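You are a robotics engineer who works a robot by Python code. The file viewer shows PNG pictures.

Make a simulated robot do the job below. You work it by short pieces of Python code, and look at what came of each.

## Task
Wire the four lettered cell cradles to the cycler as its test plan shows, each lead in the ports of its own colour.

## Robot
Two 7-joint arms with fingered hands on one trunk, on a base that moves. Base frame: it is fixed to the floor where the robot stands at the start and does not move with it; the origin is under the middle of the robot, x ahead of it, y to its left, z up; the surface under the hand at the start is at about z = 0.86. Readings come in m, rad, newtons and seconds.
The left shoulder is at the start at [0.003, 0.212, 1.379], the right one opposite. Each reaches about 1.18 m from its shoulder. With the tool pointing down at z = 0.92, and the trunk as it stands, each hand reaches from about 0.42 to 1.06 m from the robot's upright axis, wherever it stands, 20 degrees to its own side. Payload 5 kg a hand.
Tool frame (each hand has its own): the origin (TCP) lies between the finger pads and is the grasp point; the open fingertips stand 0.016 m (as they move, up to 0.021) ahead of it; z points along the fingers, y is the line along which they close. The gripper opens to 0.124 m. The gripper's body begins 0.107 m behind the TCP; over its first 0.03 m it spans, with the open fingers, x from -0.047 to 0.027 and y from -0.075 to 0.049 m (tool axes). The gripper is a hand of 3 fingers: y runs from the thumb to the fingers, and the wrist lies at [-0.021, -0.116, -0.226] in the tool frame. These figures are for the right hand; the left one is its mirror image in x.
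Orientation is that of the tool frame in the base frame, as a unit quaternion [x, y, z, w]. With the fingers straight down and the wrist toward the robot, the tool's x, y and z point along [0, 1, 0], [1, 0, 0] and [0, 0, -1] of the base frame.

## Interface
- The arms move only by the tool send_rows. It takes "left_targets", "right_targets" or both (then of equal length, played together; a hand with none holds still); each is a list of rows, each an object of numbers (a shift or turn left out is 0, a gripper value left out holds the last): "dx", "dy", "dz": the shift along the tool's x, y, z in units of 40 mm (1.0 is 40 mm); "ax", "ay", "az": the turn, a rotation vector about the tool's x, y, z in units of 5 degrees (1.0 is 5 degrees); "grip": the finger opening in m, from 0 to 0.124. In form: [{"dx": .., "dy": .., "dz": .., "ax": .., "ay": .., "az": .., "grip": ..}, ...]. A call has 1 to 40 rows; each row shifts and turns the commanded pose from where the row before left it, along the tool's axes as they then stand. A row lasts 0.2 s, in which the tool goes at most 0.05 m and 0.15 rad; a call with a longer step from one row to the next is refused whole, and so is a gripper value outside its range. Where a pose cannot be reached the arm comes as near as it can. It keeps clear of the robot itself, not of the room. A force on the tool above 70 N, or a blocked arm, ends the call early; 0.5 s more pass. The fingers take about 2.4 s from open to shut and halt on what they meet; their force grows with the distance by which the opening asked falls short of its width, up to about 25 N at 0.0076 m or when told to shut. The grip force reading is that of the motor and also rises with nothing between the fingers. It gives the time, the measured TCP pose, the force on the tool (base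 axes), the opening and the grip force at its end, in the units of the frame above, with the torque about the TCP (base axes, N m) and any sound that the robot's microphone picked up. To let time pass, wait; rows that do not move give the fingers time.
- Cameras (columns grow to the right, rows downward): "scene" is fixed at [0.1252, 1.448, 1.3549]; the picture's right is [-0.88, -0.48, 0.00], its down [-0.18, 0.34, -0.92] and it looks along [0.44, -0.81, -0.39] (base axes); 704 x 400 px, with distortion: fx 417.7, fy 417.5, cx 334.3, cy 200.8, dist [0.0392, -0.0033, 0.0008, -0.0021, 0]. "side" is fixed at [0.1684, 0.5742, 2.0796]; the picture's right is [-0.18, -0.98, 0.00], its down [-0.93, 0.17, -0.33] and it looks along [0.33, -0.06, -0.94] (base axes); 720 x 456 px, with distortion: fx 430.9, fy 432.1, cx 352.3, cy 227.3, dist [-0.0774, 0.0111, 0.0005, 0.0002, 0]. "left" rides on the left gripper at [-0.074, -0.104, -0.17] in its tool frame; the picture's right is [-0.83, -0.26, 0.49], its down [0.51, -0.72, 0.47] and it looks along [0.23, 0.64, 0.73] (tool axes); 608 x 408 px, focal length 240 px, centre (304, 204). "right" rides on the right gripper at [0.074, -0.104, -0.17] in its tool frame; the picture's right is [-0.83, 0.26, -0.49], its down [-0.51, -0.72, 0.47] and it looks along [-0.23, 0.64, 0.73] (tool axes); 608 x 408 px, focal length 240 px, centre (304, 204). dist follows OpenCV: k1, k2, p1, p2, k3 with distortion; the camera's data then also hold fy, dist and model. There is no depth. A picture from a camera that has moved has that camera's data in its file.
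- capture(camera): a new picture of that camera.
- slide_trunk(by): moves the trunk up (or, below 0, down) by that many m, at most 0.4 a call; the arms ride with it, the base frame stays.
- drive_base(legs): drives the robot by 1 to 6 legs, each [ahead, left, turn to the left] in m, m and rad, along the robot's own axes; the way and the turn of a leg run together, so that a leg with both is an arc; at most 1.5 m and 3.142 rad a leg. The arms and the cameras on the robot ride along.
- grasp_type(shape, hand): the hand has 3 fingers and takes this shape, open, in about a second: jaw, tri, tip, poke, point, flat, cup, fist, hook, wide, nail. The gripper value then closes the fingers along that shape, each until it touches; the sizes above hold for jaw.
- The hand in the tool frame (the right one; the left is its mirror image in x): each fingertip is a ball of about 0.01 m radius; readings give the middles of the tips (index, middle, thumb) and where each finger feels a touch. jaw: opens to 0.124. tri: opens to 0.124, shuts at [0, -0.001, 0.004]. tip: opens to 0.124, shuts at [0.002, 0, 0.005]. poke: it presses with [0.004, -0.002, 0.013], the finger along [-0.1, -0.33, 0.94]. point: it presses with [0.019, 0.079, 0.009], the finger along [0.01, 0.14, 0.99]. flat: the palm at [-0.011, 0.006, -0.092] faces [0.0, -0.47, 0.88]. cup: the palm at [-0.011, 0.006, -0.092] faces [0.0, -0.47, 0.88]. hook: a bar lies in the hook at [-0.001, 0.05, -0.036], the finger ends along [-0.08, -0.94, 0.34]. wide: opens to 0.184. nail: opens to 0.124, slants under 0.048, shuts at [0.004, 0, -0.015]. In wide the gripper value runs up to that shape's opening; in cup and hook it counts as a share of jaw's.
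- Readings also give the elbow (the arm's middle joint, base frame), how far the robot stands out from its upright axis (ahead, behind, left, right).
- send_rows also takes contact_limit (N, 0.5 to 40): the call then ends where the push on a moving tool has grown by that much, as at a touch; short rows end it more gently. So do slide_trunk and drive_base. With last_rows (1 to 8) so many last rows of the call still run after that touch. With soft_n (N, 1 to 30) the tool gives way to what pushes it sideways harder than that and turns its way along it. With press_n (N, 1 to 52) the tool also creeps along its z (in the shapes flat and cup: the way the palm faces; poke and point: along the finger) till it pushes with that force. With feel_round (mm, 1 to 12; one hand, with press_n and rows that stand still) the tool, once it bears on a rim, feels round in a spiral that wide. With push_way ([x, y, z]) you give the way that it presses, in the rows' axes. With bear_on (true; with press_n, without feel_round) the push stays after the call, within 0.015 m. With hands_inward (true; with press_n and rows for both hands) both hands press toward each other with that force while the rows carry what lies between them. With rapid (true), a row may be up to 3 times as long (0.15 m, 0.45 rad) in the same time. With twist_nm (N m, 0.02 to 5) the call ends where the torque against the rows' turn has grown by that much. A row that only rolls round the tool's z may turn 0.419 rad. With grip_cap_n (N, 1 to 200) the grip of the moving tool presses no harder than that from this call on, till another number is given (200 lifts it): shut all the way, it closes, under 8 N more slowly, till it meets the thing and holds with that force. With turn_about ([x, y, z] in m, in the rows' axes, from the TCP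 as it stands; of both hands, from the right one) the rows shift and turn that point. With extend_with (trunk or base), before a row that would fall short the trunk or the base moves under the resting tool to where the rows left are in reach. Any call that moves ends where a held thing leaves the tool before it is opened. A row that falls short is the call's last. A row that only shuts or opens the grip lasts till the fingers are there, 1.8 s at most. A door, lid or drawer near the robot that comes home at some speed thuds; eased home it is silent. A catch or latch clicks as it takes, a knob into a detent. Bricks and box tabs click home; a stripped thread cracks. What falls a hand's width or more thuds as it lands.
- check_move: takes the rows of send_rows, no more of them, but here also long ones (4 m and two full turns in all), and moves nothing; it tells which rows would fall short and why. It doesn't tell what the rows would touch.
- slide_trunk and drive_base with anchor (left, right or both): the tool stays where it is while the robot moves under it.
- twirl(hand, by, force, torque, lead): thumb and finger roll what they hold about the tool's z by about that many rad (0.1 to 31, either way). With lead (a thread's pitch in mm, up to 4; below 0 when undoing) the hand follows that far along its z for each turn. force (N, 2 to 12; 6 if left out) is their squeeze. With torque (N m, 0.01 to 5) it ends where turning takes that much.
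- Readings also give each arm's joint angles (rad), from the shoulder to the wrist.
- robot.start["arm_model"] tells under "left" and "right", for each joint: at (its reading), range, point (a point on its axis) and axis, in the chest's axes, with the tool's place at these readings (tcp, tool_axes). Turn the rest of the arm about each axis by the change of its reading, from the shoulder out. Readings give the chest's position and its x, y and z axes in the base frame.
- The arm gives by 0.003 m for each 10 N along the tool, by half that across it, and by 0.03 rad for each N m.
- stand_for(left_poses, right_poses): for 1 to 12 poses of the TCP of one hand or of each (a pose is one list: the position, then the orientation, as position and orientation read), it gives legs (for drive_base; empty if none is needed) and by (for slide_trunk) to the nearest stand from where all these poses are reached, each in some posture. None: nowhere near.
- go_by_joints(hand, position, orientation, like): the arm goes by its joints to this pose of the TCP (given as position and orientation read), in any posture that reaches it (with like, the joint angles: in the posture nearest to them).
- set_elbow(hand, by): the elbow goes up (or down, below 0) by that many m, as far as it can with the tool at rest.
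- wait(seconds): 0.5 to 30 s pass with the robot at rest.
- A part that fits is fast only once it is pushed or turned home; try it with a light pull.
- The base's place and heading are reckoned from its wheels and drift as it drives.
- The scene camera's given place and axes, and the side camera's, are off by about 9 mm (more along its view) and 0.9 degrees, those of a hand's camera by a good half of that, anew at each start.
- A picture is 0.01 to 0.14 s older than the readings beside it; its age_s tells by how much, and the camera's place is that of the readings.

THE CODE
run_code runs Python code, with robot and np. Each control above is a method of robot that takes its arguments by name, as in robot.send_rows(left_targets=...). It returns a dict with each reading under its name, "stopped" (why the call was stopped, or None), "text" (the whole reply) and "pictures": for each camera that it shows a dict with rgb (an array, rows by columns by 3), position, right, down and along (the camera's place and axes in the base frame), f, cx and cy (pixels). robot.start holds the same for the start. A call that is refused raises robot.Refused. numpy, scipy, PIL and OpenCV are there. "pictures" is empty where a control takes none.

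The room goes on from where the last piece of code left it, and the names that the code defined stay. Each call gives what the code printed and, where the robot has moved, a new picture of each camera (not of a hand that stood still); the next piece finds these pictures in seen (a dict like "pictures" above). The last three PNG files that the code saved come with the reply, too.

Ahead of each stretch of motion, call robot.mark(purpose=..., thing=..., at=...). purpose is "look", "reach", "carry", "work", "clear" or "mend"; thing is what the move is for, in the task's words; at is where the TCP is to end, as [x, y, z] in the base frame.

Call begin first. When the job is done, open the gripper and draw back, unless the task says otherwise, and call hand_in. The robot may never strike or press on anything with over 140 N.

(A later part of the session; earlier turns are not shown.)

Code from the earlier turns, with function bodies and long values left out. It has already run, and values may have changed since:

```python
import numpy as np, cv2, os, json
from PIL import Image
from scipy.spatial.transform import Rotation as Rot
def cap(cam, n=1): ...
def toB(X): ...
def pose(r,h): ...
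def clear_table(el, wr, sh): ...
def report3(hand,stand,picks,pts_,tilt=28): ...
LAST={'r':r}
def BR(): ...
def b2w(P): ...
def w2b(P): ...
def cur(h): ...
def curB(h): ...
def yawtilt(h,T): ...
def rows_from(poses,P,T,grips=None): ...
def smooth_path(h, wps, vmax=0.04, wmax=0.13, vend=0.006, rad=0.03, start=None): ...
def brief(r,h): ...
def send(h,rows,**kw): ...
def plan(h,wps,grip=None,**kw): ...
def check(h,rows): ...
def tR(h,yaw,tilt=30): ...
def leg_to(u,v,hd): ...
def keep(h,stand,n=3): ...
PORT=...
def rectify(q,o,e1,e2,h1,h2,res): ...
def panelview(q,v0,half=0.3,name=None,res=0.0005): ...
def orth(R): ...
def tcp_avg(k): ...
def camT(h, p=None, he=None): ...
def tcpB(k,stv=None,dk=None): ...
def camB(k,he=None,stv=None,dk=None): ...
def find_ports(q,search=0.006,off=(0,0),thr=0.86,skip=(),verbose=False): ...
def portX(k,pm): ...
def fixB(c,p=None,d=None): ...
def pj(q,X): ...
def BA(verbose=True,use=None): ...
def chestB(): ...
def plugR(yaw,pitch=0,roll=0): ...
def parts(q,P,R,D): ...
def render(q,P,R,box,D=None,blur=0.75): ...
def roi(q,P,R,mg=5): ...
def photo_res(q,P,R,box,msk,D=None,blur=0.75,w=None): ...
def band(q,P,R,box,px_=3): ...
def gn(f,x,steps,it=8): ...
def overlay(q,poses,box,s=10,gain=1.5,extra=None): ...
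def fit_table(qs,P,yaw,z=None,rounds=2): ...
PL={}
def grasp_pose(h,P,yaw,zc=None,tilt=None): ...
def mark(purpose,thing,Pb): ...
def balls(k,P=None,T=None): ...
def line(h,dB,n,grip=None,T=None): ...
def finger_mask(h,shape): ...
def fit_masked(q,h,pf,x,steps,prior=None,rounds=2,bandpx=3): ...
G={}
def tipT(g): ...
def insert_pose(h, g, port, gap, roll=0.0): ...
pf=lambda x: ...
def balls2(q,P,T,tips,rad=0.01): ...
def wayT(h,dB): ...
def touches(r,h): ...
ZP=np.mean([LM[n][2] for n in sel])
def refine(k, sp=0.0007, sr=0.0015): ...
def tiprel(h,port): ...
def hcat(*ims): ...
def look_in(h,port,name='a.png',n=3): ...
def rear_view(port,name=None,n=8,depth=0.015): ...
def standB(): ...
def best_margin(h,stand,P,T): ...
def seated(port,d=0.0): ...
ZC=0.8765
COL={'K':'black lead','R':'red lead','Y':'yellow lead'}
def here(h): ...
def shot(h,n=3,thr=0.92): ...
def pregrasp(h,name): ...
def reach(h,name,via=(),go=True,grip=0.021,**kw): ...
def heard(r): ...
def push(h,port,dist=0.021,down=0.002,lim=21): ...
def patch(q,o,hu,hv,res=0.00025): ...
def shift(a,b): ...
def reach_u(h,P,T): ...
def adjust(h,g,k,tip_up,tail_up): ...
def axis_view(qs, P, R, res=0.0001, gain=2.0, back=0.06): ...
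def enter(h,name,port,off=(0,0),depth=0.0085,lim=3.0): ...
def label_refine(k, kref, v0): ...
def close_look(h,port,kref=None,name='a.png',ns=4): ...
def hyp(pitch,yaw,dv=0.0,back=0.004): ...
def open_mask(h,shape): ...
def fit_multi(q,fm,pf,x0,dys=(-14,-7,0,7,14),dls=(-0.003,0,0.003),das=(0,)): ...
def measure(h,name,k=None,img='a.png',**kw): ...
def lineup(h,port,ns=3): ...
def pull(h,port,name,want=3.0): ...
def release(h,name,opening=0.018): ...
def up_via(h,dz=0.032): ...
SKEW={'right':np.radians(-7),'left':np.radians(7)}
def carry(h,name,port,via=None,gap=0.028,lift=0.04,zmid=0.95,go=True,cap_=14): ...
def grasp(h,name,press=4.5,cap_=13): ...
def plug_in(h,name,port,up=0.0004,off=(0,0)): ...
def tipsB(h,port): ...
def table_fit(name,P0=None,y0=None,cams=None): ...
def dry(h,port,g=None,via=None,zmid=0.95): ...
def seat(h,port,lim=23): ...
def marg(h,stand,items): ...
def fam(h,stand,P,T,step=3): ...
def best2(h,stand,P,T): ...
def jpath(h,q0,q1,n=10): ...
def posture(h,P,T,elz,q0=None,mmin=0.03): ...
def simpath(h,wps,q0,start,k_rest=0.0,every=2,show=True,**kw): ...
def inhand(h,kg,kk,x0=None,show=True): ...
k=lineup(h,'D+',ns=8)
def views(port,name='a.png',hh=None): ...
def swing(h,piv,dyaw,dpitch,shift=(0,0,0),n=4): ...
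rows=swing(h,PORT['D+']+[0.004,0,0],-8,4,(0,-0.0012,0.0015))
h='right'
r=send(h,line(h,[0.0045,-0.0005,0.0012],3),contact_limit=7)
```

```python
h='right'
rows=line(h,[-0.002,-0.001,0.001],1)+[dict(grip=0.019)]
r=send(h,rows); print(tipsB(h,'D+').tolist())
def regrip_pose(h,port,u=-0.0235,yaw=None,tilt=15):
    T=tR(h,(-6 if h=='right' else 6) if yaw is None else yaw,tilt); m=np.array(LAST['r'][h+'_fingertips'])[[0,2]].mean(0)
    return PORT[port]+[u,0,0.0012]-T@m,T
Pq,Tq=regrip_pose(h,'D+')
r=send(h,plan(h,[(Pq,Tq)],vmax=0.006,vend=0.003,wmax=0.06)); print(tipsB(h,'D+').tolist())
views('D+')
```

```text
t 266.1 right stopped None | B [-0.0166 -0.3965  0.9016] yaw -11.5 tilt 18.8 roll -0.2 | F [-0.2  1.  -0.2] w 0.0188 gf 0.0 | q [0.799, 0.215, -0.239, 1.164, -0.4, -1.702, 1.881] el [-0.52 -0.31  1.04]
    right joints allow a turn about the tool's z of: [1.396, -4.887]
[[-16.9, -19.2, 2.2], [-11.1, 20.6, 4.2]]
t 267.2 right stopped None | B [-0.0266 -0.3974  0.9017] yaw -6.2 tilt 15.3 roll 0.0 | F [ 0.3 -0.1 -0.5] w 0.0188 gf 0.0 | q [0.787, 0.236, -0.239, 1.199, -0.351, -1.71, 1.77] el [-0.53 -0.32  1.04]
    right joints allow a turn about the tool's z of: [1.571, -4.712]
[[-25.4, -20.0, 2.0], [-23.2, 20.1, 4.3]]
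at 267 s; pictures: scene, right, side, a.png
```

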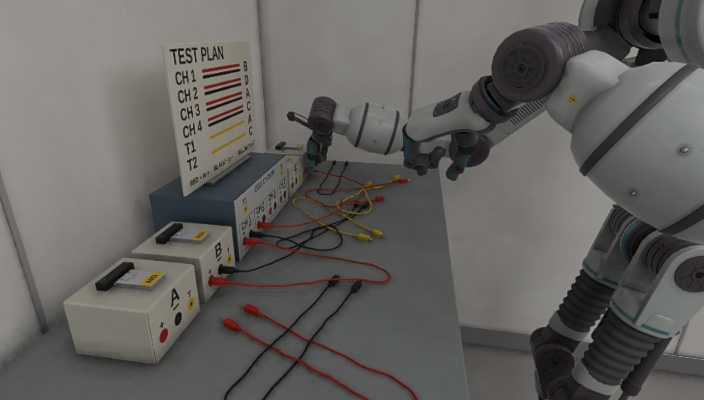

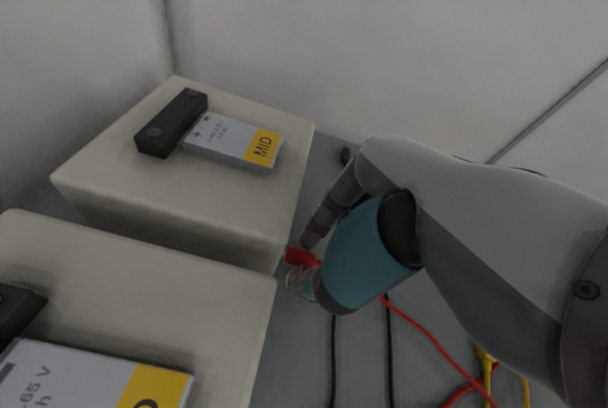

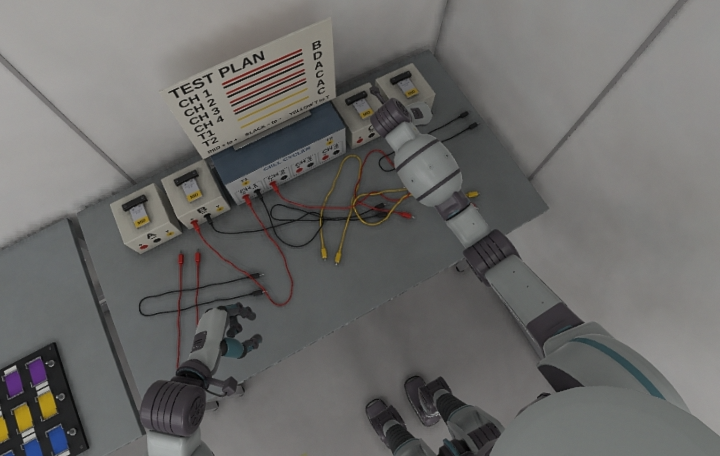

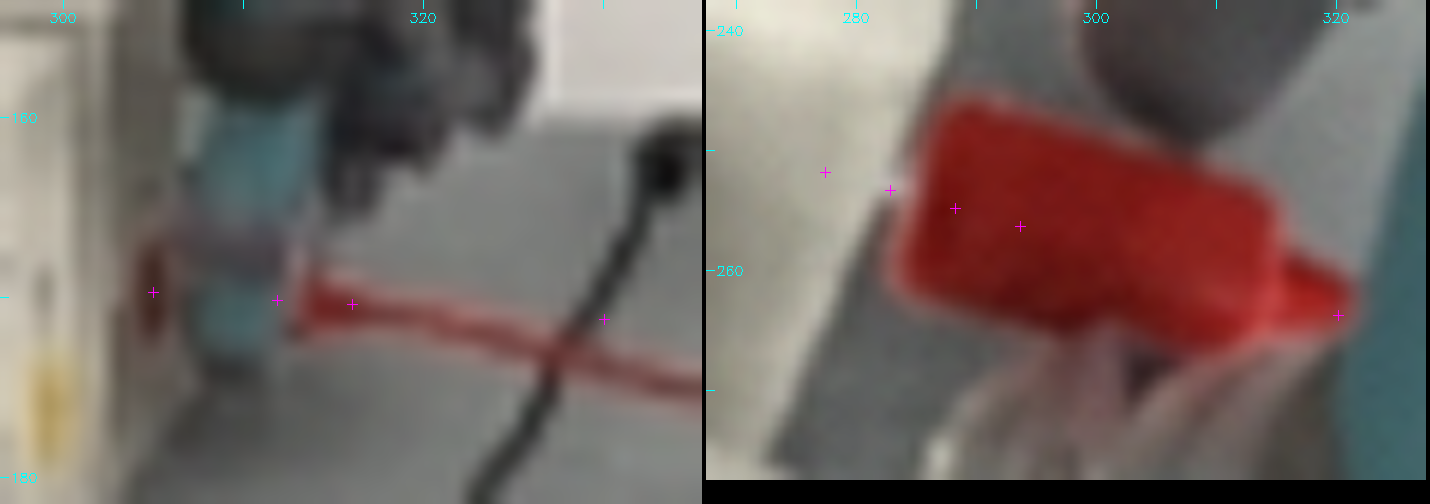

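```python
h='right'
mark('work',COL['R'],curB(h)[0]+[0.007,0,-0.001])
rows=line(h,[0,0,-0.0015],1); rows[0]['grip']=0.0
r=send(h,rows+[dict(grip=0.0)],grip_cap_n=22); print(tipsB(h,'D+').tolist(),r['chest axes'][2])
def tilt_chest(): a=LAST['r']['chest axes'][2]; return float(np.hypot(a[0],a[1]))
def press_home(h,port,lim=23,total=0.019,steps=(0.009,0.005,0.005)):
    t0=tilt_chest(); corr=0
    for d in steps:
        F=-(np.array(LAST['r'][h+'_force'])@BR())[0]
        if F>lim-1.5: break
        dz=(tilt_chest()-t0)*0.85-corr; dz=dz if abs(dz)>0.0008 else 0; corr+=dz
        r=send(h,line(h,[d,0,dz],max(2,int(round(d/0.0023)))),contact_limit=float(np.clip(lim-F,2,40)),grip_cap_n=22); print('   fingers',tipsB(h,port).tolist(),'chest %.4f'%tilt_chest())
        if 'snap' in heard(r): return True
    return False
if press_home(h,'D+'): print(pull(h,'D+','R3b',want=2.0))
views('D+')
```

```text
t 268.1 right stopped None | B [-0.0249 -0.3963  0.9002] yaw -6.3 tilt 15.2 roll 0.2 | F [-2.1 -0.3 -0.3] w 0.0104 gf 22.6 | q [0.785, 0.236, -0.239, 1.197, -0.351, -1.709, 1.77] el [-0.53 -0.32  1.04]
    right_touch: [[0.0033, 0.0063, 0.0038], -, [0.0016, -0.0069, 0.0051]] / right joints allow a turn about the tool's z of: [1.571, -4.712]
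[[-21.7, -11.9, 2.6], [-21.8, 16.2, 3.9]] [0.1058, 0.0368, 0.9937]
t 269.3 right stopped None | B [-0.0236 -0.3991  0.9005] yaw -6.8 tilt 14.8 roll 0.0 | F [-18.1  -1.6   0.4] w 0.0074 gf 22.3 | q [0.803, 0.23, -0.239, 1.164, -0.354, -1.703, 1.773] el [-0.52 -0.32  1.04]
    right_touch: [[0.0081, 0.0073, 0.0053], -, [-0.0013, -0.0038, 0.0031]] / right joints allow a turn about the tool's z of: [1.396, -3.84]
   fingers [[-15.1, -13.5, 4.2], [-23.1, 10.8, 4.1]] chest 0.1103
t 270.2 right stopped None | B [-0.0177 -0.3988  0.8998] yaw -6.7 tilt 14.8 roll 0.2 | F [-19.5  -0.5   1.8] w 0.0073 gf 22.1 | q [0.813, 0.225, -0.239, 1.143, -0.358, -1.696, 1.777] el [-0.52 -0.32  1.04]
    right_touch: [[0.008, 0.0071, 0.0049], -, [-0.0053, -0.0046, 0.0022]] / right joints allow a turn about the tool's z of: [1.222, -3.84]
   fingers [[-9.2, -13.2, 3.5], [-22.8, 10.5, 3.6]] chest 0.1098
t 271.3 right stopped stopped in row 2 (right hand): the force on the tool changed by as much as was asked; the commanded pose now lies on the row's line, as far along as the tool got | B [-0.0165 -0.3993  0.8985] yaw -7.3 tilt 14.9 roll 0.1 | F [-6.9  0.2  3.4] w 0.0066 gf 22.3 | q [0.813, 0.223, -0.236, 1.14, -0.361, -1.698, 1.782] el [-0.52 -0.32  1.04]
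    right_touch: [[0.007, 0.006, 0.0053], -, [-0.005, -0.004, 0.0031]] / right joints allow a turn about the tool's z of: [1.222, -3.84] / stopped in row 2 (right hand): the force on the tool changed by as much as was asked; the commanded pose now lies on the row's line, as far along as the tool got
   fingers [[-8.1, -13.8, 2.2], [-21.5, 10.0, 2.3]] chest 0.1100
at 271 s; pictures: scene, right, side, a.png
```

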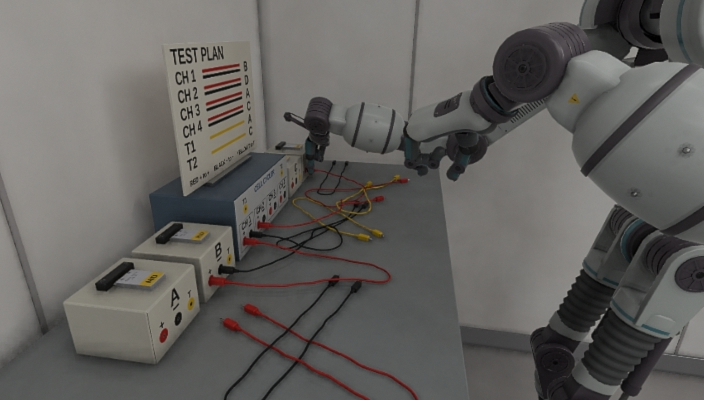

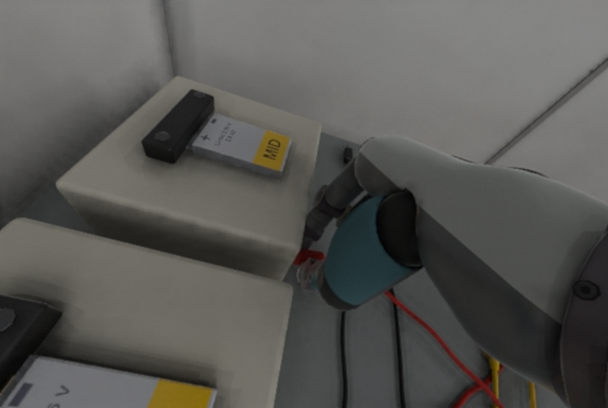

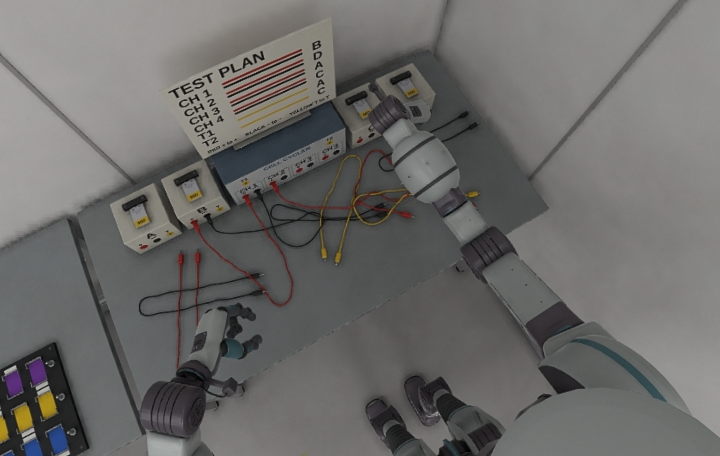

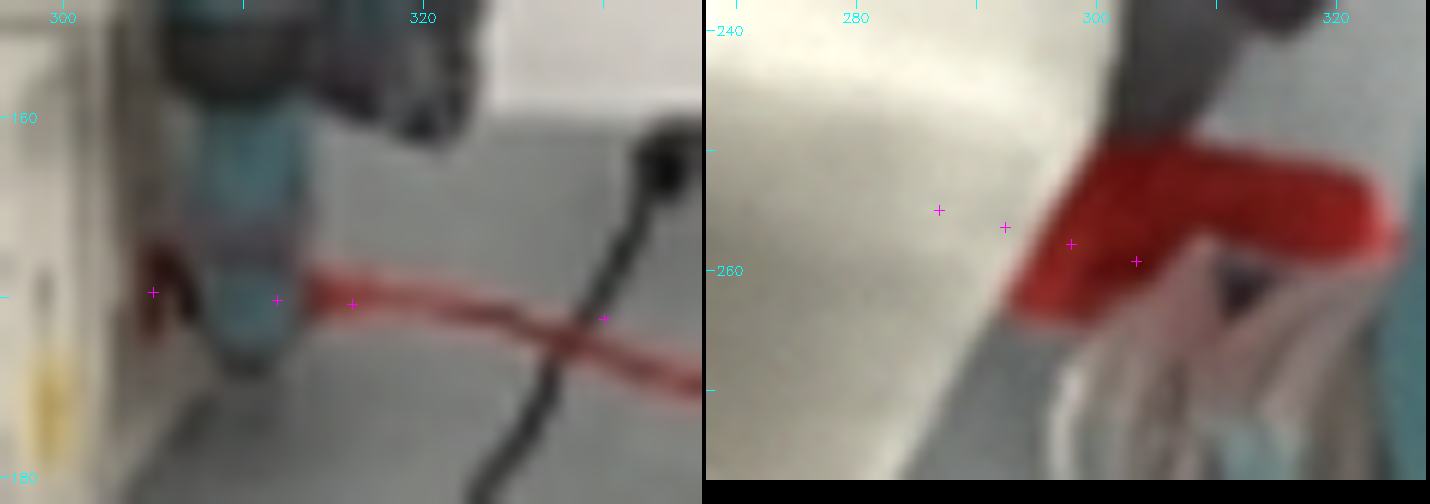

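```python
h='right'
print(LAST['r']['right_fingertips'],LAST['r']['chest position'],LAST['r']['chest axes'],LAST['r']['robot x, y, heading'])
mark('mend',COL['R'],curB(h)[0]+[-0.01,0.002,0])
r=send(h,line(h,[-0.0035,0.001,0.0008],1)+[dict(grip=0.019)]); print(tipsB(h,'D+').tolist())
Pq,Tq=regrip_pose(h,'D+',yaw=-12)
r=send(h,plan(h,[(Pq,Tq)],vmax=0.006,vend=0.003,wmax=0.06)); print(tipsB(h,'D+').tolist())
print(LAST['r']['right_fingertips'],LAST['r']['chest position'],LAST['r']['chest axes'],LAST['r']['robot x, y, heading'])
k=close_look(h,'D+',k)
```

```text
[[0.0089, 0.011, 0.0051], [-0.0129, -0.0028, -0.0714], [-0.0068, -0.0109, 0.0009]] [-0.0425, 0.3785, 1.3826] [[0.9383, 0.328, -0.1101], [-0.33, 0.944, -0.0002], [0.1038, 0.0365, 0.9939]] [-0.0196, 0.3865, 0.337]
t 273.0 right stopped None | B [-0.0165 -0.3967  0.9033] yaw -7.0 tilt 14.8 roll 0.1 | F [ 0.3 -0.2  0.5] w 0.0208 gf 0.1 | q [0.815, 0.223, -0.236, 1.152, -0.36, -1.703, 1.773] el [-0.52 -0.32  1.05]
    right joints allow a turn about the tool's z of: [1.396, -3.84]
[[-16.1, -18.1, 5.5], [-14.8, 21.4, 6.9]]
t 273.8 right stopped None | B [-0.0242 -0.3978  0.8989] yaw -11.7 tilt 15.1 roll 0.2 | F [0.4 0.4 0.6] w 0.0206 gf 0.1 | q [0.812, 0.209, -0.222, 1.143, -0.389, -1.74, 1.838] el [-0.52 -0.31  1.04]
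    right joints allow a turn about the tool's z of: [1.396, -4.712]
[[-25.3, -19.3, 1.0], [-18.9, 19.1, 3.0]]
[[0.0017, 0.019, 0.0048], [-0.013, -0.004, -0.0572], [0.0007, -0.0199, 0.0026]] [-0.0394, 0.3783, 1.3816] [[0.9382, 0.3276, -0.112], [-0.3297, 0.9441, -0.0002], [0.1057, 0.0371, 0.9937]] [-0.0198, 0.3865, 0.335]
     [ 0.71 -0.67  0.95]
     [ 0.64 -0.73  0.98]
     [ 0.77 -0.64  0.96]
     [ 0.78 -0.67  0.96]
   label refine [-0.  -0.2 -0.  -0.6  0.3 -0.4]
at 274 s; pictures: scene, right, side, a.png
```

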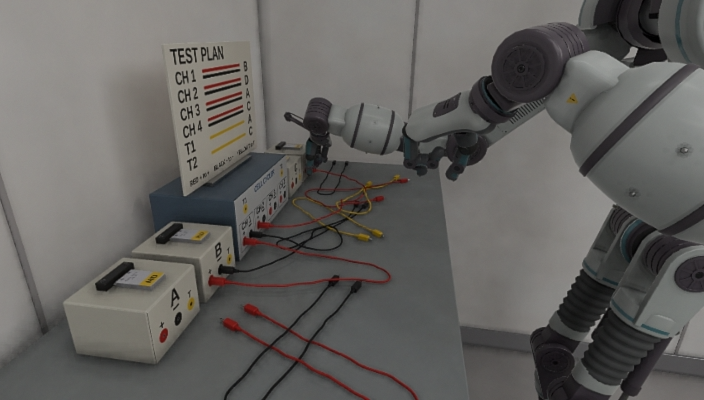

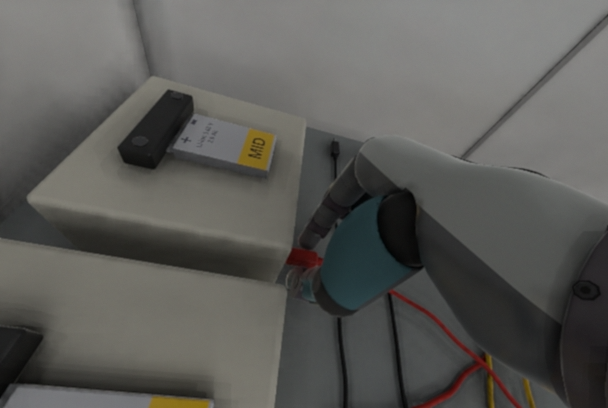

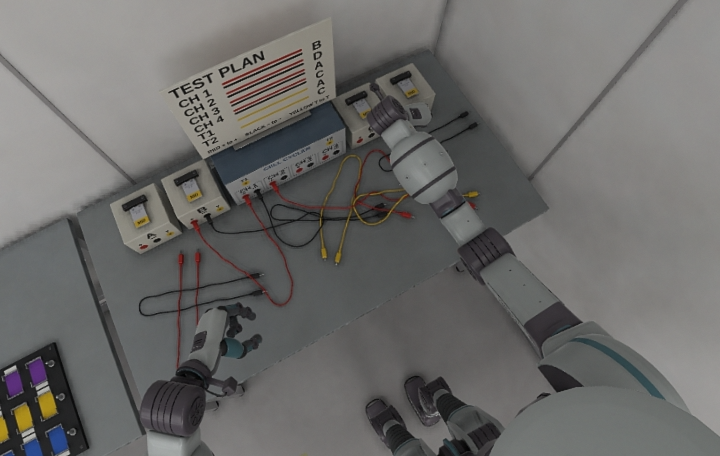

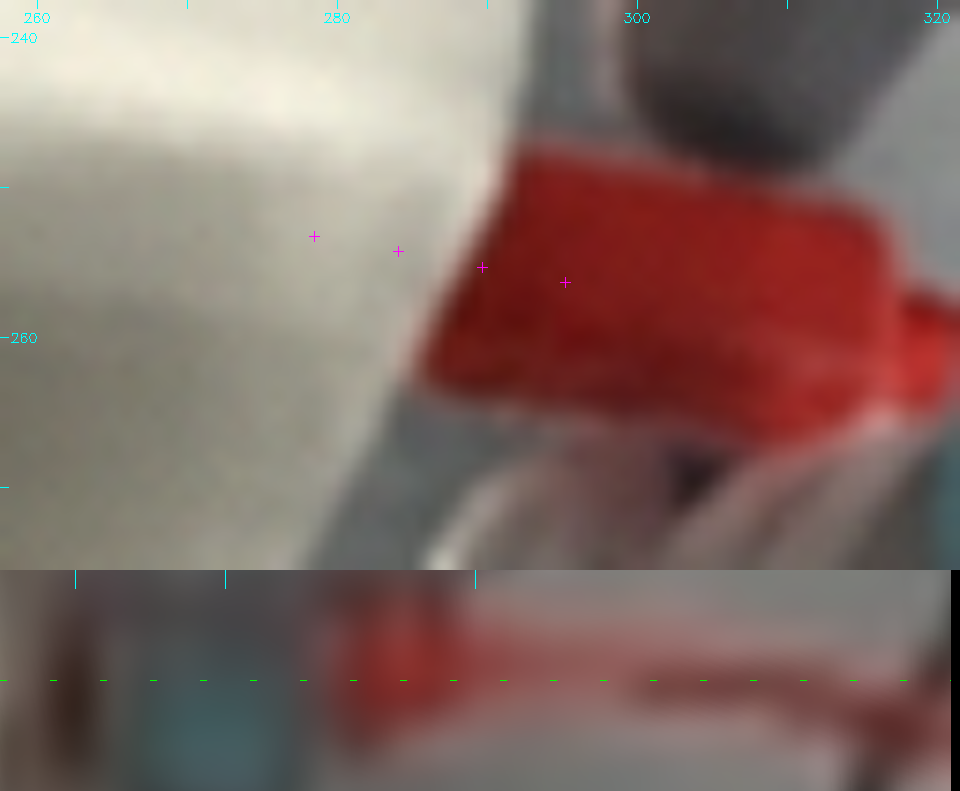

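```python
h='right'
mark('work',COL['R'],curB(h)[0]+[0.008,0,0])
rows=line(h,[-0.0005,0.0005,-0.0005],1); rows[0]['grip']=0.0
r=send(h,rows+[dict(grip=0.0)],grip_cap_n=15); print(tipsB(h,'D+').tolist())
r=send(h,line(h,[0.004,0.0006,0],2)); print(tipsB(h,'D+').tolist(),heard(r))
r=send(h,line(h,[0.012,0.0015,-0.001],5),contact_limit=17,grip_cap_n=22); print(tipsB(h,'D+').tolist(),heard(r),r['right_fingertips'])
if 'snap' in heard(r): print(pull(h,'D+','R3b',want=2.0))
views('D+')
```

```text
t 275.5 right stopped None | B [-0.0254 -0.3976  0.897 ] yaw -11.7 tilt 15.1 roll 0.2 | F [-0.8  0.5 -0.1] w 0.0105 gf 15.1 | q [0.81, 0.208, -0.222, 1.145, -0.389, -1.742, 1.838] el [-0.52 -0.31  1.04]
    right_touch: [[0.0034, 0.0055, 0.0038], -, [0.0021, -0.0074, 0.0048]] / right joints allow a turn about the tool's z of: [1.396, -4.712]
[[-23.8, -12.7, 0.1], [-21.5, 14.4, 0.7]]
t 276.4 right stopped None | B [-0.0236 -0.3974  0.8975] yaw -11.9 tilt 15.0 roll 0.1 | F [-7.8 -0.5  0.7] w 0.0105 gf 15.0 | q [0.819, 0.206, -0.222, 1.131, -0.391, -1.738, 1.838] el [-0.51 -0.31  1.04]
    right_touch: [[0.0019, 0.0055, 0.0037], -, [0.0003, -0.0072, 0.0041]] / right joints allow a turn about the tool's z of: [1.396, -4.189]
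[[-22.5, -13.4, -0.1], [-21.3, 15.0, 1.2]] 
t 277.9 right stopped None | B [-0.0167 -0.398   0.897 ] yaw -12.3 tilt 14.9 roll 0.2 | F [-19.3  -1.1  -0.6] w 0.0083 gf 21.8 | q [0.843, 0.197, -0.223, 1.082, -0.396, -1.726, 1.848] el [-0.51 -0.31  1.05]
    right_touch: [[0.0079, 0.0067, 0.0039], -, [-0.004, -0.0042, 0.0014]] / right joints allow a turn about the tool's z of: [1.047, -3.84]
[[-8.9, -14.7, 0.2], [-19.9, 11.5, 0.2]]  [[0.0097, 0.0125, 0.0058], [-0.0123, -0.0013, -0.0712], [-0.0061, -0.0108, 0.0017]]
at 278 s; pictures: scene, right, side, a.png
```

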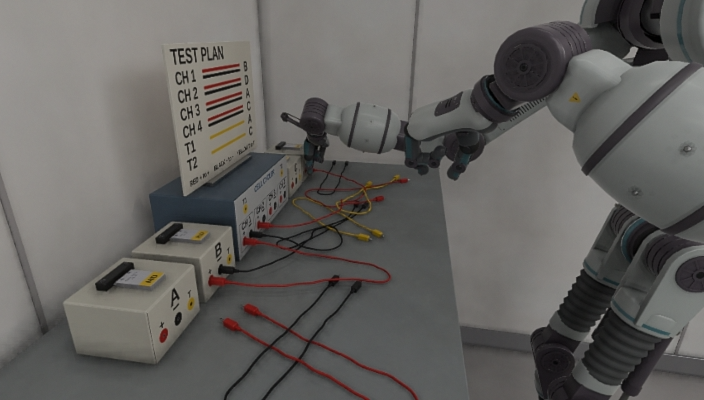

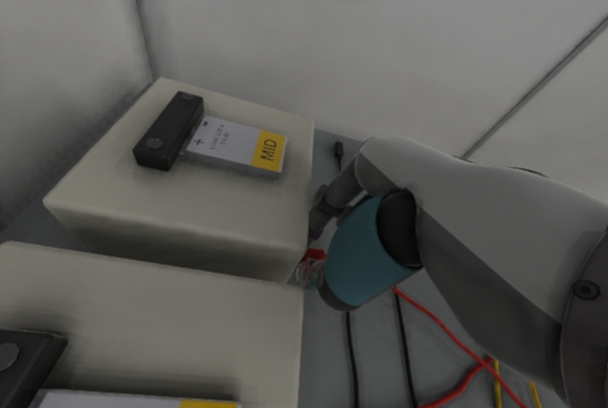

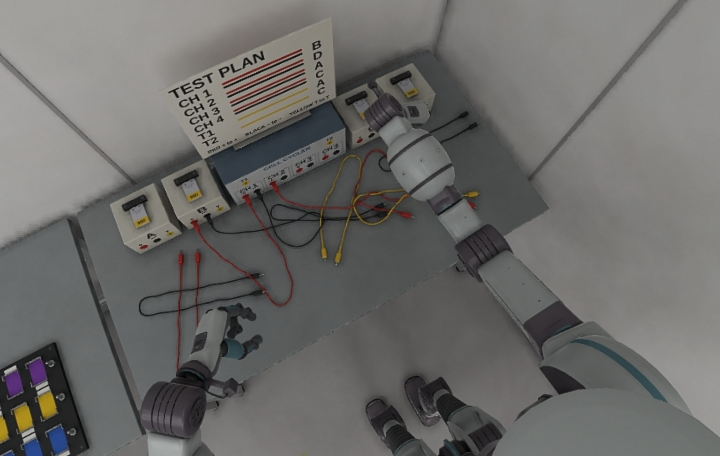

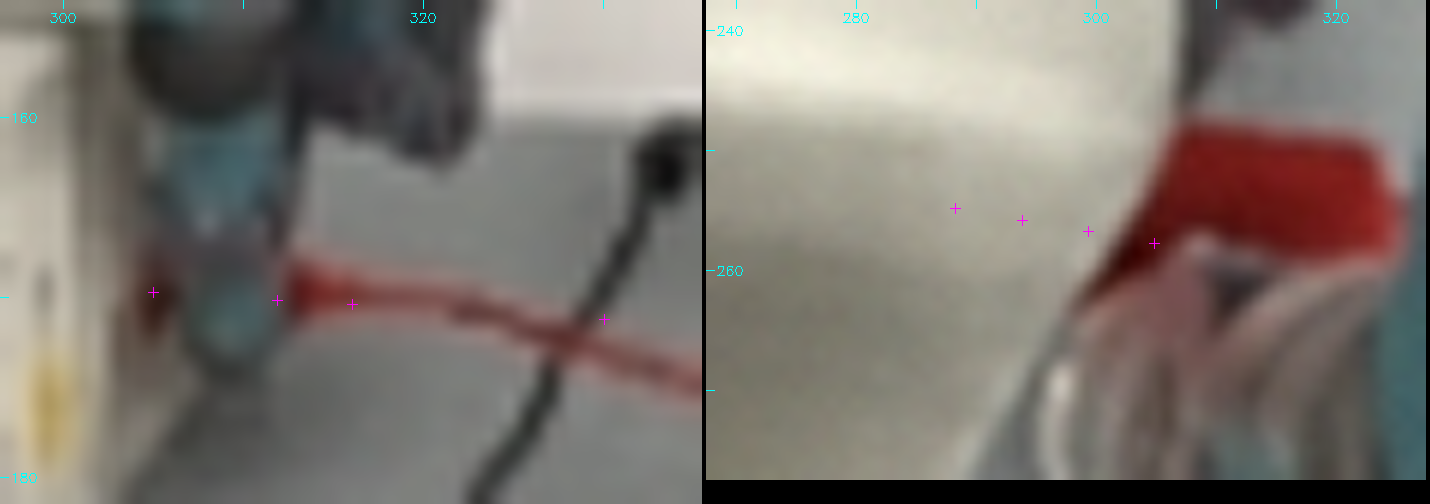

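```python
h='right'
mark('mend',COL['R'],curB(h)[0]+[-0.022,0,0])
r=send(h,line(h,[-0.008,0,0],2)+[dict(grip=0.018)]); print(tipsB(h,'D+').tolist(),heard(r))
k=close_look(h,'D+',k,name='b.png')
Pq,Tq=regrip_pose(h,'D+',u=-0.0385,yaw=-10)
r=send(h,plan(h,[(Pq+[0,0,-0.0008],Tq)],vmax=0.008,vend=0.003,wmax=0.06)); print(tipsB(h,'D+').tolist())
views('D+')
```

```text
t 279.6 right stopped None | B [-0.018  -0.3947  0.8957] yaw -12.1 tilt 15.1 roll 0.2 | F [ 0.7 -0.7  0.9] w 0.0191 gf 0.0 | q [0.829, 0.197, -0.222, 1.105, -0.398, -1.728, 1.848] el [-0.51 -0.31  1.05]
    right joints allow a turn about the tool's z of: [1.222, -4.014]
[[-14.5, -16.7, -1.3], [-18.0, 21.2, -0.9]] 
     [ 0.56 -0.14  0.98]
     [ 0.56 -0.21  0.99]
     [ 0.61 -0.25  0.97]
     [ 0.74 -0.45  0.94]
   label refine [ 0.2  0.3  0.1 -0.6 -0.1 -0.2]
t 281.0 right stopped None | B [-0.0396 -0.3981  0.8982] yaw -9.9 tilt 14.9 roll -0.0 | F [-0.3 -0.1  1.1] w 0.016 gf 0.0 | q [0.77, 0.222, -0.216, 1.215, -0.387, -1.756, 1.801] el [-0.53 -0.32  1.03]
    right joints allow a turn about the tool's z of: [1.571, -4.887]
[[-39.4, -20.2, -0.1], [-35.6, 19.5, 1.0]]
at 281 s; pictures: scene, right, side, b.png, a.png
```

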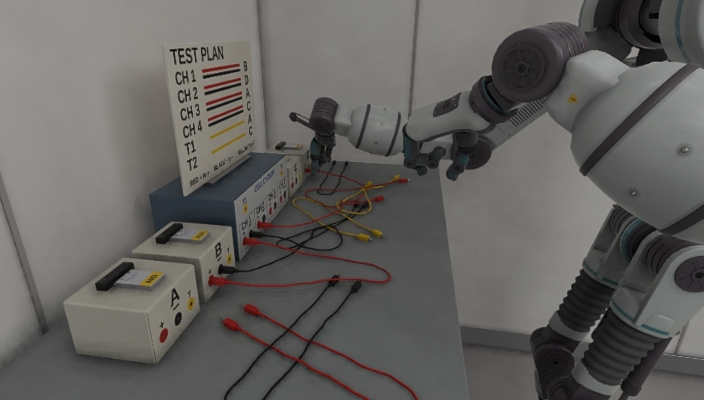

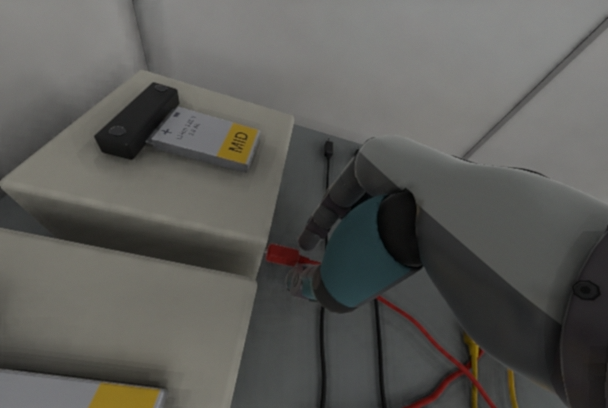

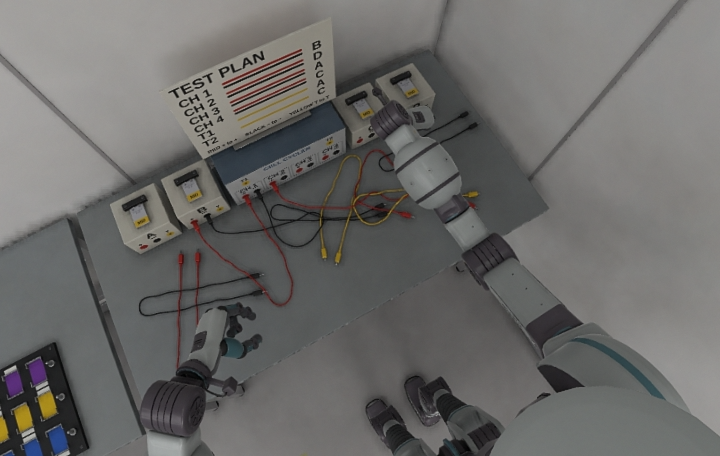

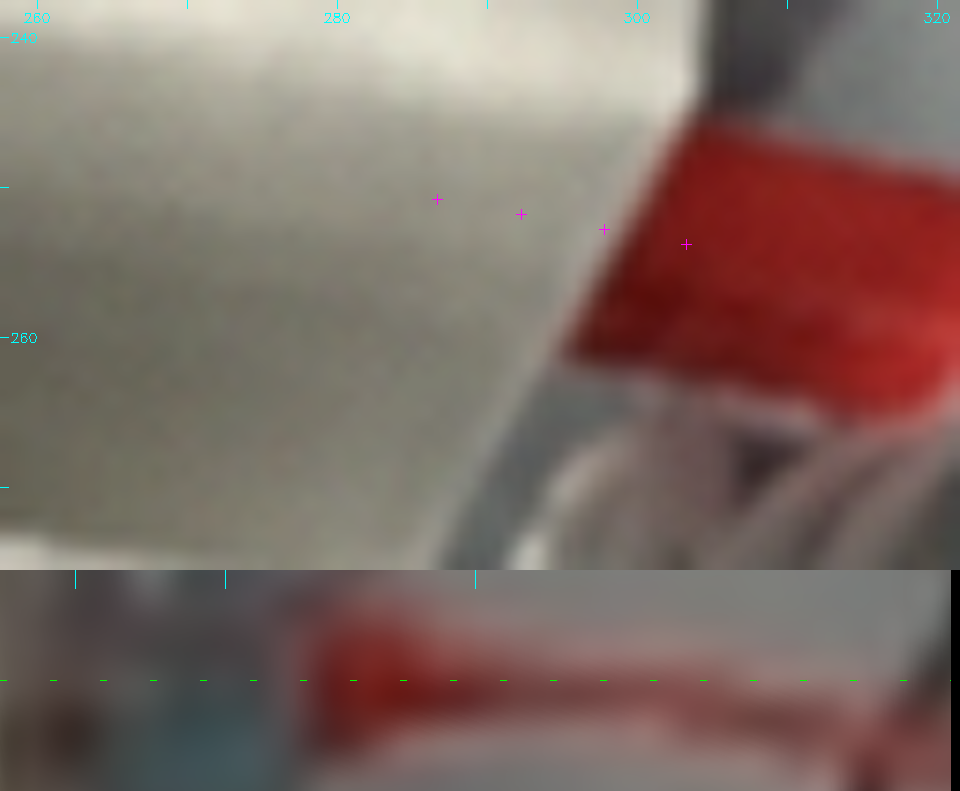

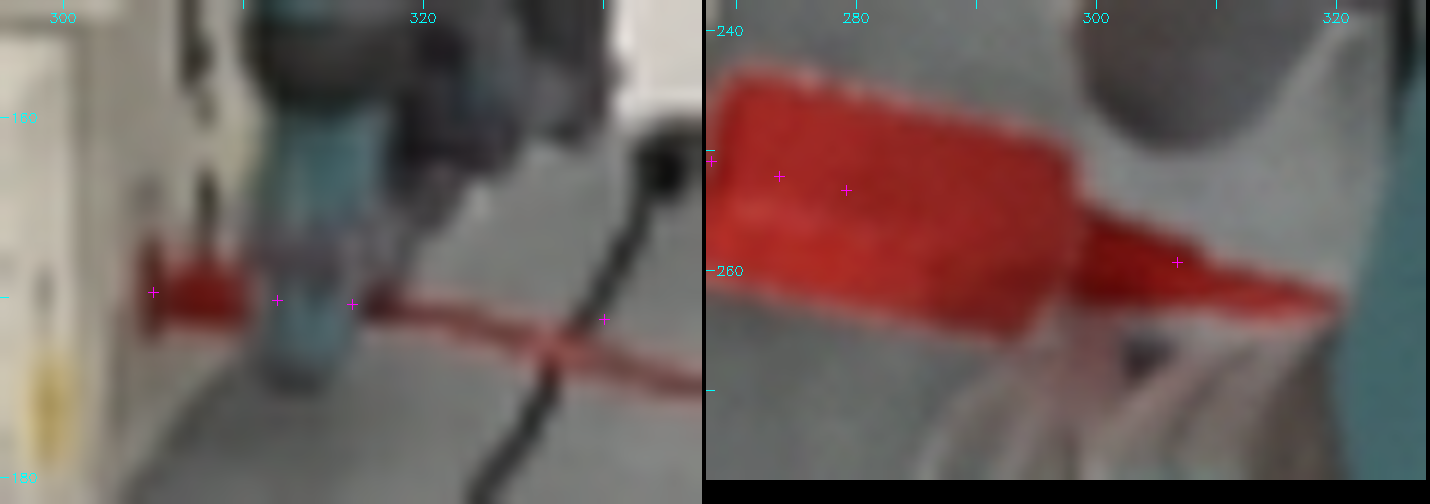

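```python
h='right'
mark('work',COL['R'],curB(h)[0]+[0.008,0,0])
r=send(h,[dict(grip=0.0)],grip_cap_n=12); print(tipsB(h,'D+').tolist())
r=send(h,line(h,[0.016,0.0015,-0.001],7),contact_limit=24); print(tipsB(h,'D+').tolist(),heard(r),r['right_fingertips'])
views('D+')
```

```text
t 282.3 right stopped None | B [-0.0407 -0.3983  0.8983] yaw -10.0 tilt 14.9 roll -0.0 | F [-3.1  0.2 -0.3] w 0.0045 gf 12.4 | q [0.77, 0.222, -0.216, 1.216, -0.387, -1.758, 1.799] el [-0.53 -0.32  1.03]
    right_touch: [[0.0058, 0.0039, 0.0045], -, [0.0029, -0.0047, 0.0039]] / right joints allow a turn about the tool's z of: [1.571, -4.887]
[[-38.8, -10.3, 1.1], [-39.9, 11.0, 1.6]]
t 284.3 right stopped None | B [-0.0319 -0.3982  0.8982] yaw -10.3 tilt 14.4 roll -0.1 | F [-20.5  -0.8   0.6] w 0.0046 gf 11.5 | q [0.799, 0.209, -0.218, 1.161, -0.393, -1.742, 1.805] el [-0.52 -0.31  1.04]
    right_touch: [[0.003, 0.0056, 0.0055], -, [0.0003, -0.0044, 0.0025]] / right joints allow a turn about the tool's z of: [1.396, -4.363] / heard: snap
[[-30.2, -12.5, -0.3], [-34.6, 9.6, 1.5]] heard: snap [[0.0026, 0.0116, 0.0057], [-0.0121, -0.0027, -0.0715], [-0.0049, -0.0094, 0.0019]]
at 284 s; pictures: scene, right, side, a.png
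```

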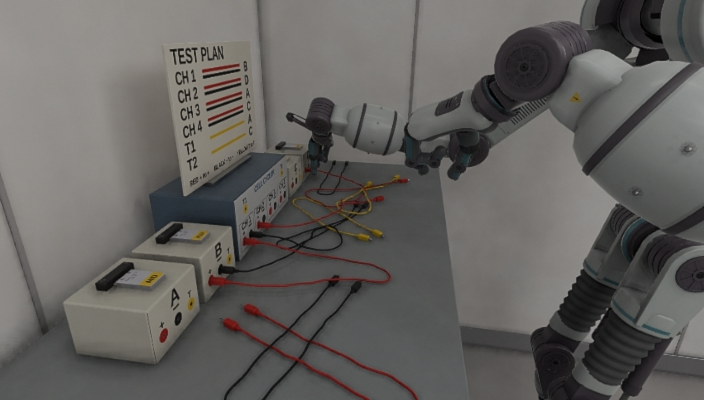

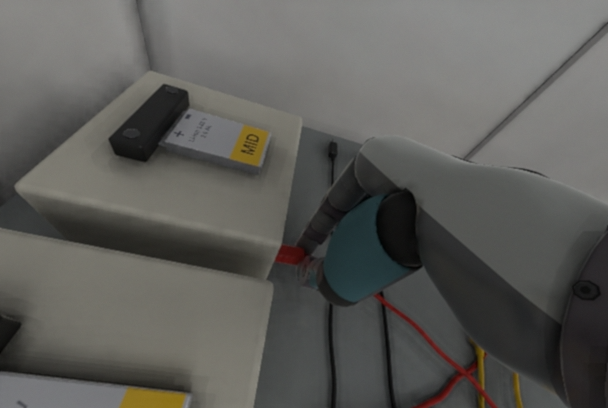

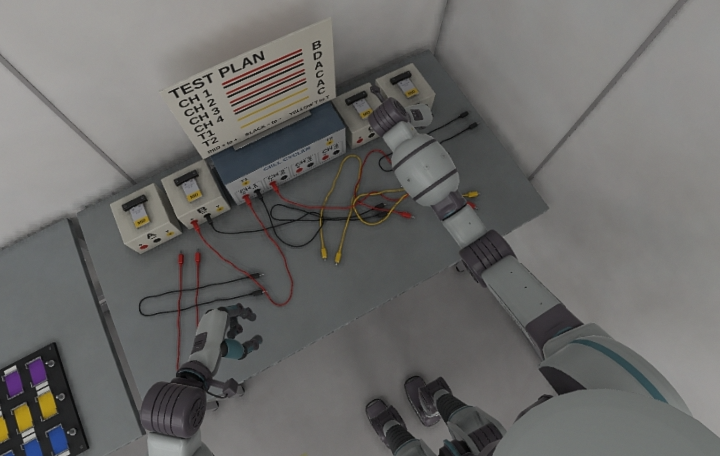

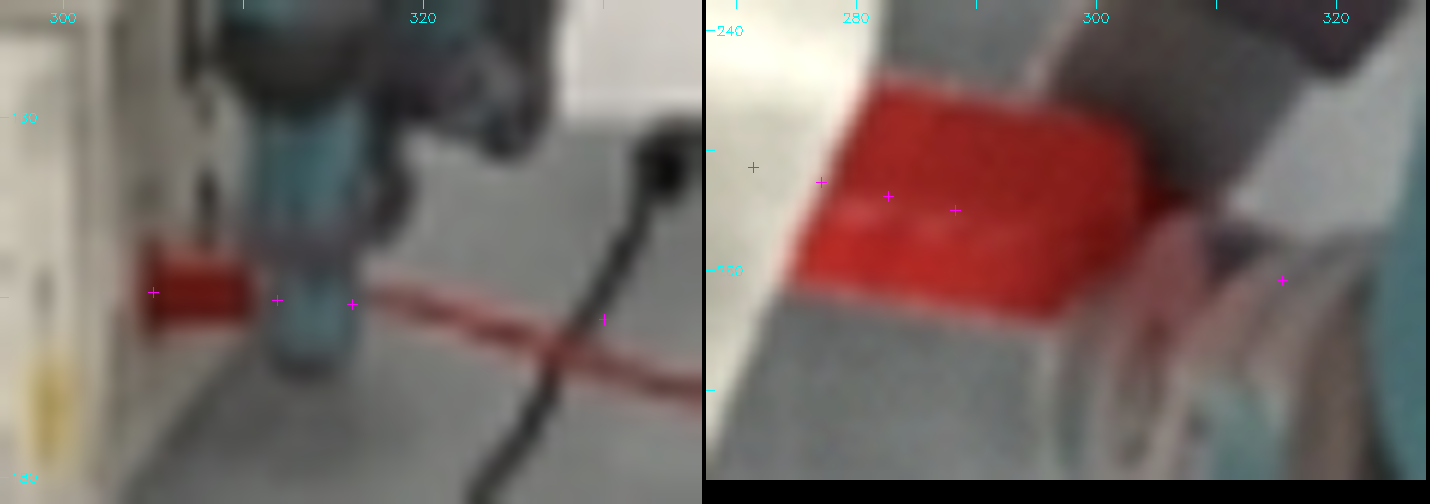

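```python
h='right'
print(pull(h,'D+','R3b',want=2.0))
qs=fixB('side',cap('side',6))
Image.fromarray(qs['rgb'][110:320,290:530]).resize((960,840),Image.LANCZOS).save('a.png')
G['left']=(np.array([-0.004,-0.0018,0.0126]),np.diag([-1,1,1])@(tR('right',-8,15).T)@np.diag([1,-1,1]))
print(np.degrees(yawtilt('left',insert_pose('left',G['left'],'A+',0)[1])))
PL['Y2a']=(np.array([-0.225,-0.385,ZP]),np.radians(-100),0); PL['Y2b']=(np.array([-0.32,-0.46,ZP]),np.radians(-95),0); PL['R4b']=(np.array([-0.29,-0.26,ZP]),np.radians(-130),0)
def marg(h,stand,items):
    out=[]
    for it in items:
        if it in PORT: P,T=insert_pose(h,G[h],it,-0.022)
        else: P,T=grasp_pose(h,PL[it][0],PL[it][1]+SKEW[h],zc=ZC)
        b=best_margin(h,stand,P,T); out.append('%s:%s'%(it,'X' if b is None else '%.2f/%.1f'%(b[1],b[0][3])))
    print(h,np.round(stand,2),' '.join(out))
marg('left',standB(),['3+','3-','A+','A-','2-'])
for st in [(-0.85,-0.28,-0.1),(-0.8,-0.22,-0.1),(-0.8,-0.2,-0.3),(-0.78,-0.15,-0.35)]:
    marg('left',st,['K4a','K4b','Y2a','Y2b','R4a','R4b','K3a','Y1a','Y1b','D-','CT','C-','4-','T2','2-','T1','AT'])
```

```text
t 285.3 right stopped None | B [-0.0355 -0.3974  0.8968] yaw -10.0 tilt 14.7 roll 0.0 | F [-3.3 -0.6  0.1] w 0.0045 gf 12.1 | q [0.782, 0.223, -0.23, 1.196, -0.379, -1.751, 1.812] el [-0.53 -0.32  1.04]
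    right_touch: [[0.0071, 0.0055, 0.0058], -, [0.0034, -0.0037, 0.003]] / right joints allow a turn about the tool's z of: [1.571, -4.887]
   pull -3.3 N tip [-0.7 -3.7 -7.4]
False
[ 8.00000000e+00  1.50000000e+01 -3.97569335e-16]
left [-0.84 -0.01  0.01] 3+:0.31/0.7 3-:0.23/0.6 A+:0.59/1.1 A-:0.54/1.1 2-:0.29/0.9
left [-0.85 -0.28 -0.1 ] K4a:0.40/1.0 K4b:0.45/1.2 Y2a:0.66/1.9 Y2b:0.55/2.0 R4a:0.73/1.8 R4b:0.54/2.0 K3a:0.55/2.0 Y1a:0.66/1.4 Y1b:0.63/1.5 D-:X CT:0.27/0.8 C-:0.25/0.9 4-:0.27/1.1 T2:0.14/1.2 2-:0.38/1.2 T1:0.46/1.3 AT:0.83/0.9
left [-0.8  -0.22 -0.1 ] K4a:0.31/1.0 K4b:0.35/1.2 Y2a:0.62/1.9 Y2b:0.56/1.9 R4a:0.69/1.8 R4b:0.45/2.1 K3a:0.46/2.1 Y1a:0.75/1.6 Y1b:0.72/1.6 D-:X CT:0.17/0.9 C-:0.15/1.0 4-:0.11/1.2 T2:0.07/1.3 2-:0.26/1.4 T1:0.34/1.5 AT:0.68/1.2
left [-0.8 -0.2 -0.3] K4a:0.50/1.1 K4b:0.53/1.3 Y2a:0.55/2.0 Y2b:0.52/2.0 R4a:0.62/1.9 R4b:0.37/2.1 K3a:0.37/2.1 Y1a:0.80/1.7 Y1b:0.76/1.7 D-:0.20/0.5 CT:0.06/1.0 C-:0.07/1.1 4-:0.13/1.4 T2:0.09/1.5 2-:0.24/1.5 T1:0.28/1.6 AT:0.62/1.4
left [-0.78 -0.15 -0.35] K4a:0.46/1.1 K4b:0.48/1.2 Y2a:0.57/1.9 Y2b:0.54/1.9 R4a:0.64/1.9 R4b:0.35/2.2 K3a:0.35/2.2 Y1a:0.73/1.8 Y1b:0.68/1.8 D-:0.18/0.4 CT:0.03/1.0 C-:0.04/1.1 4-:0.09/1.4 T2:0.05/1.5 2-:0.19/1.6 T1:0.23/1.7 AT:0.54/1.5
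at 285 s; pictures: scene, right, side, a.png
```

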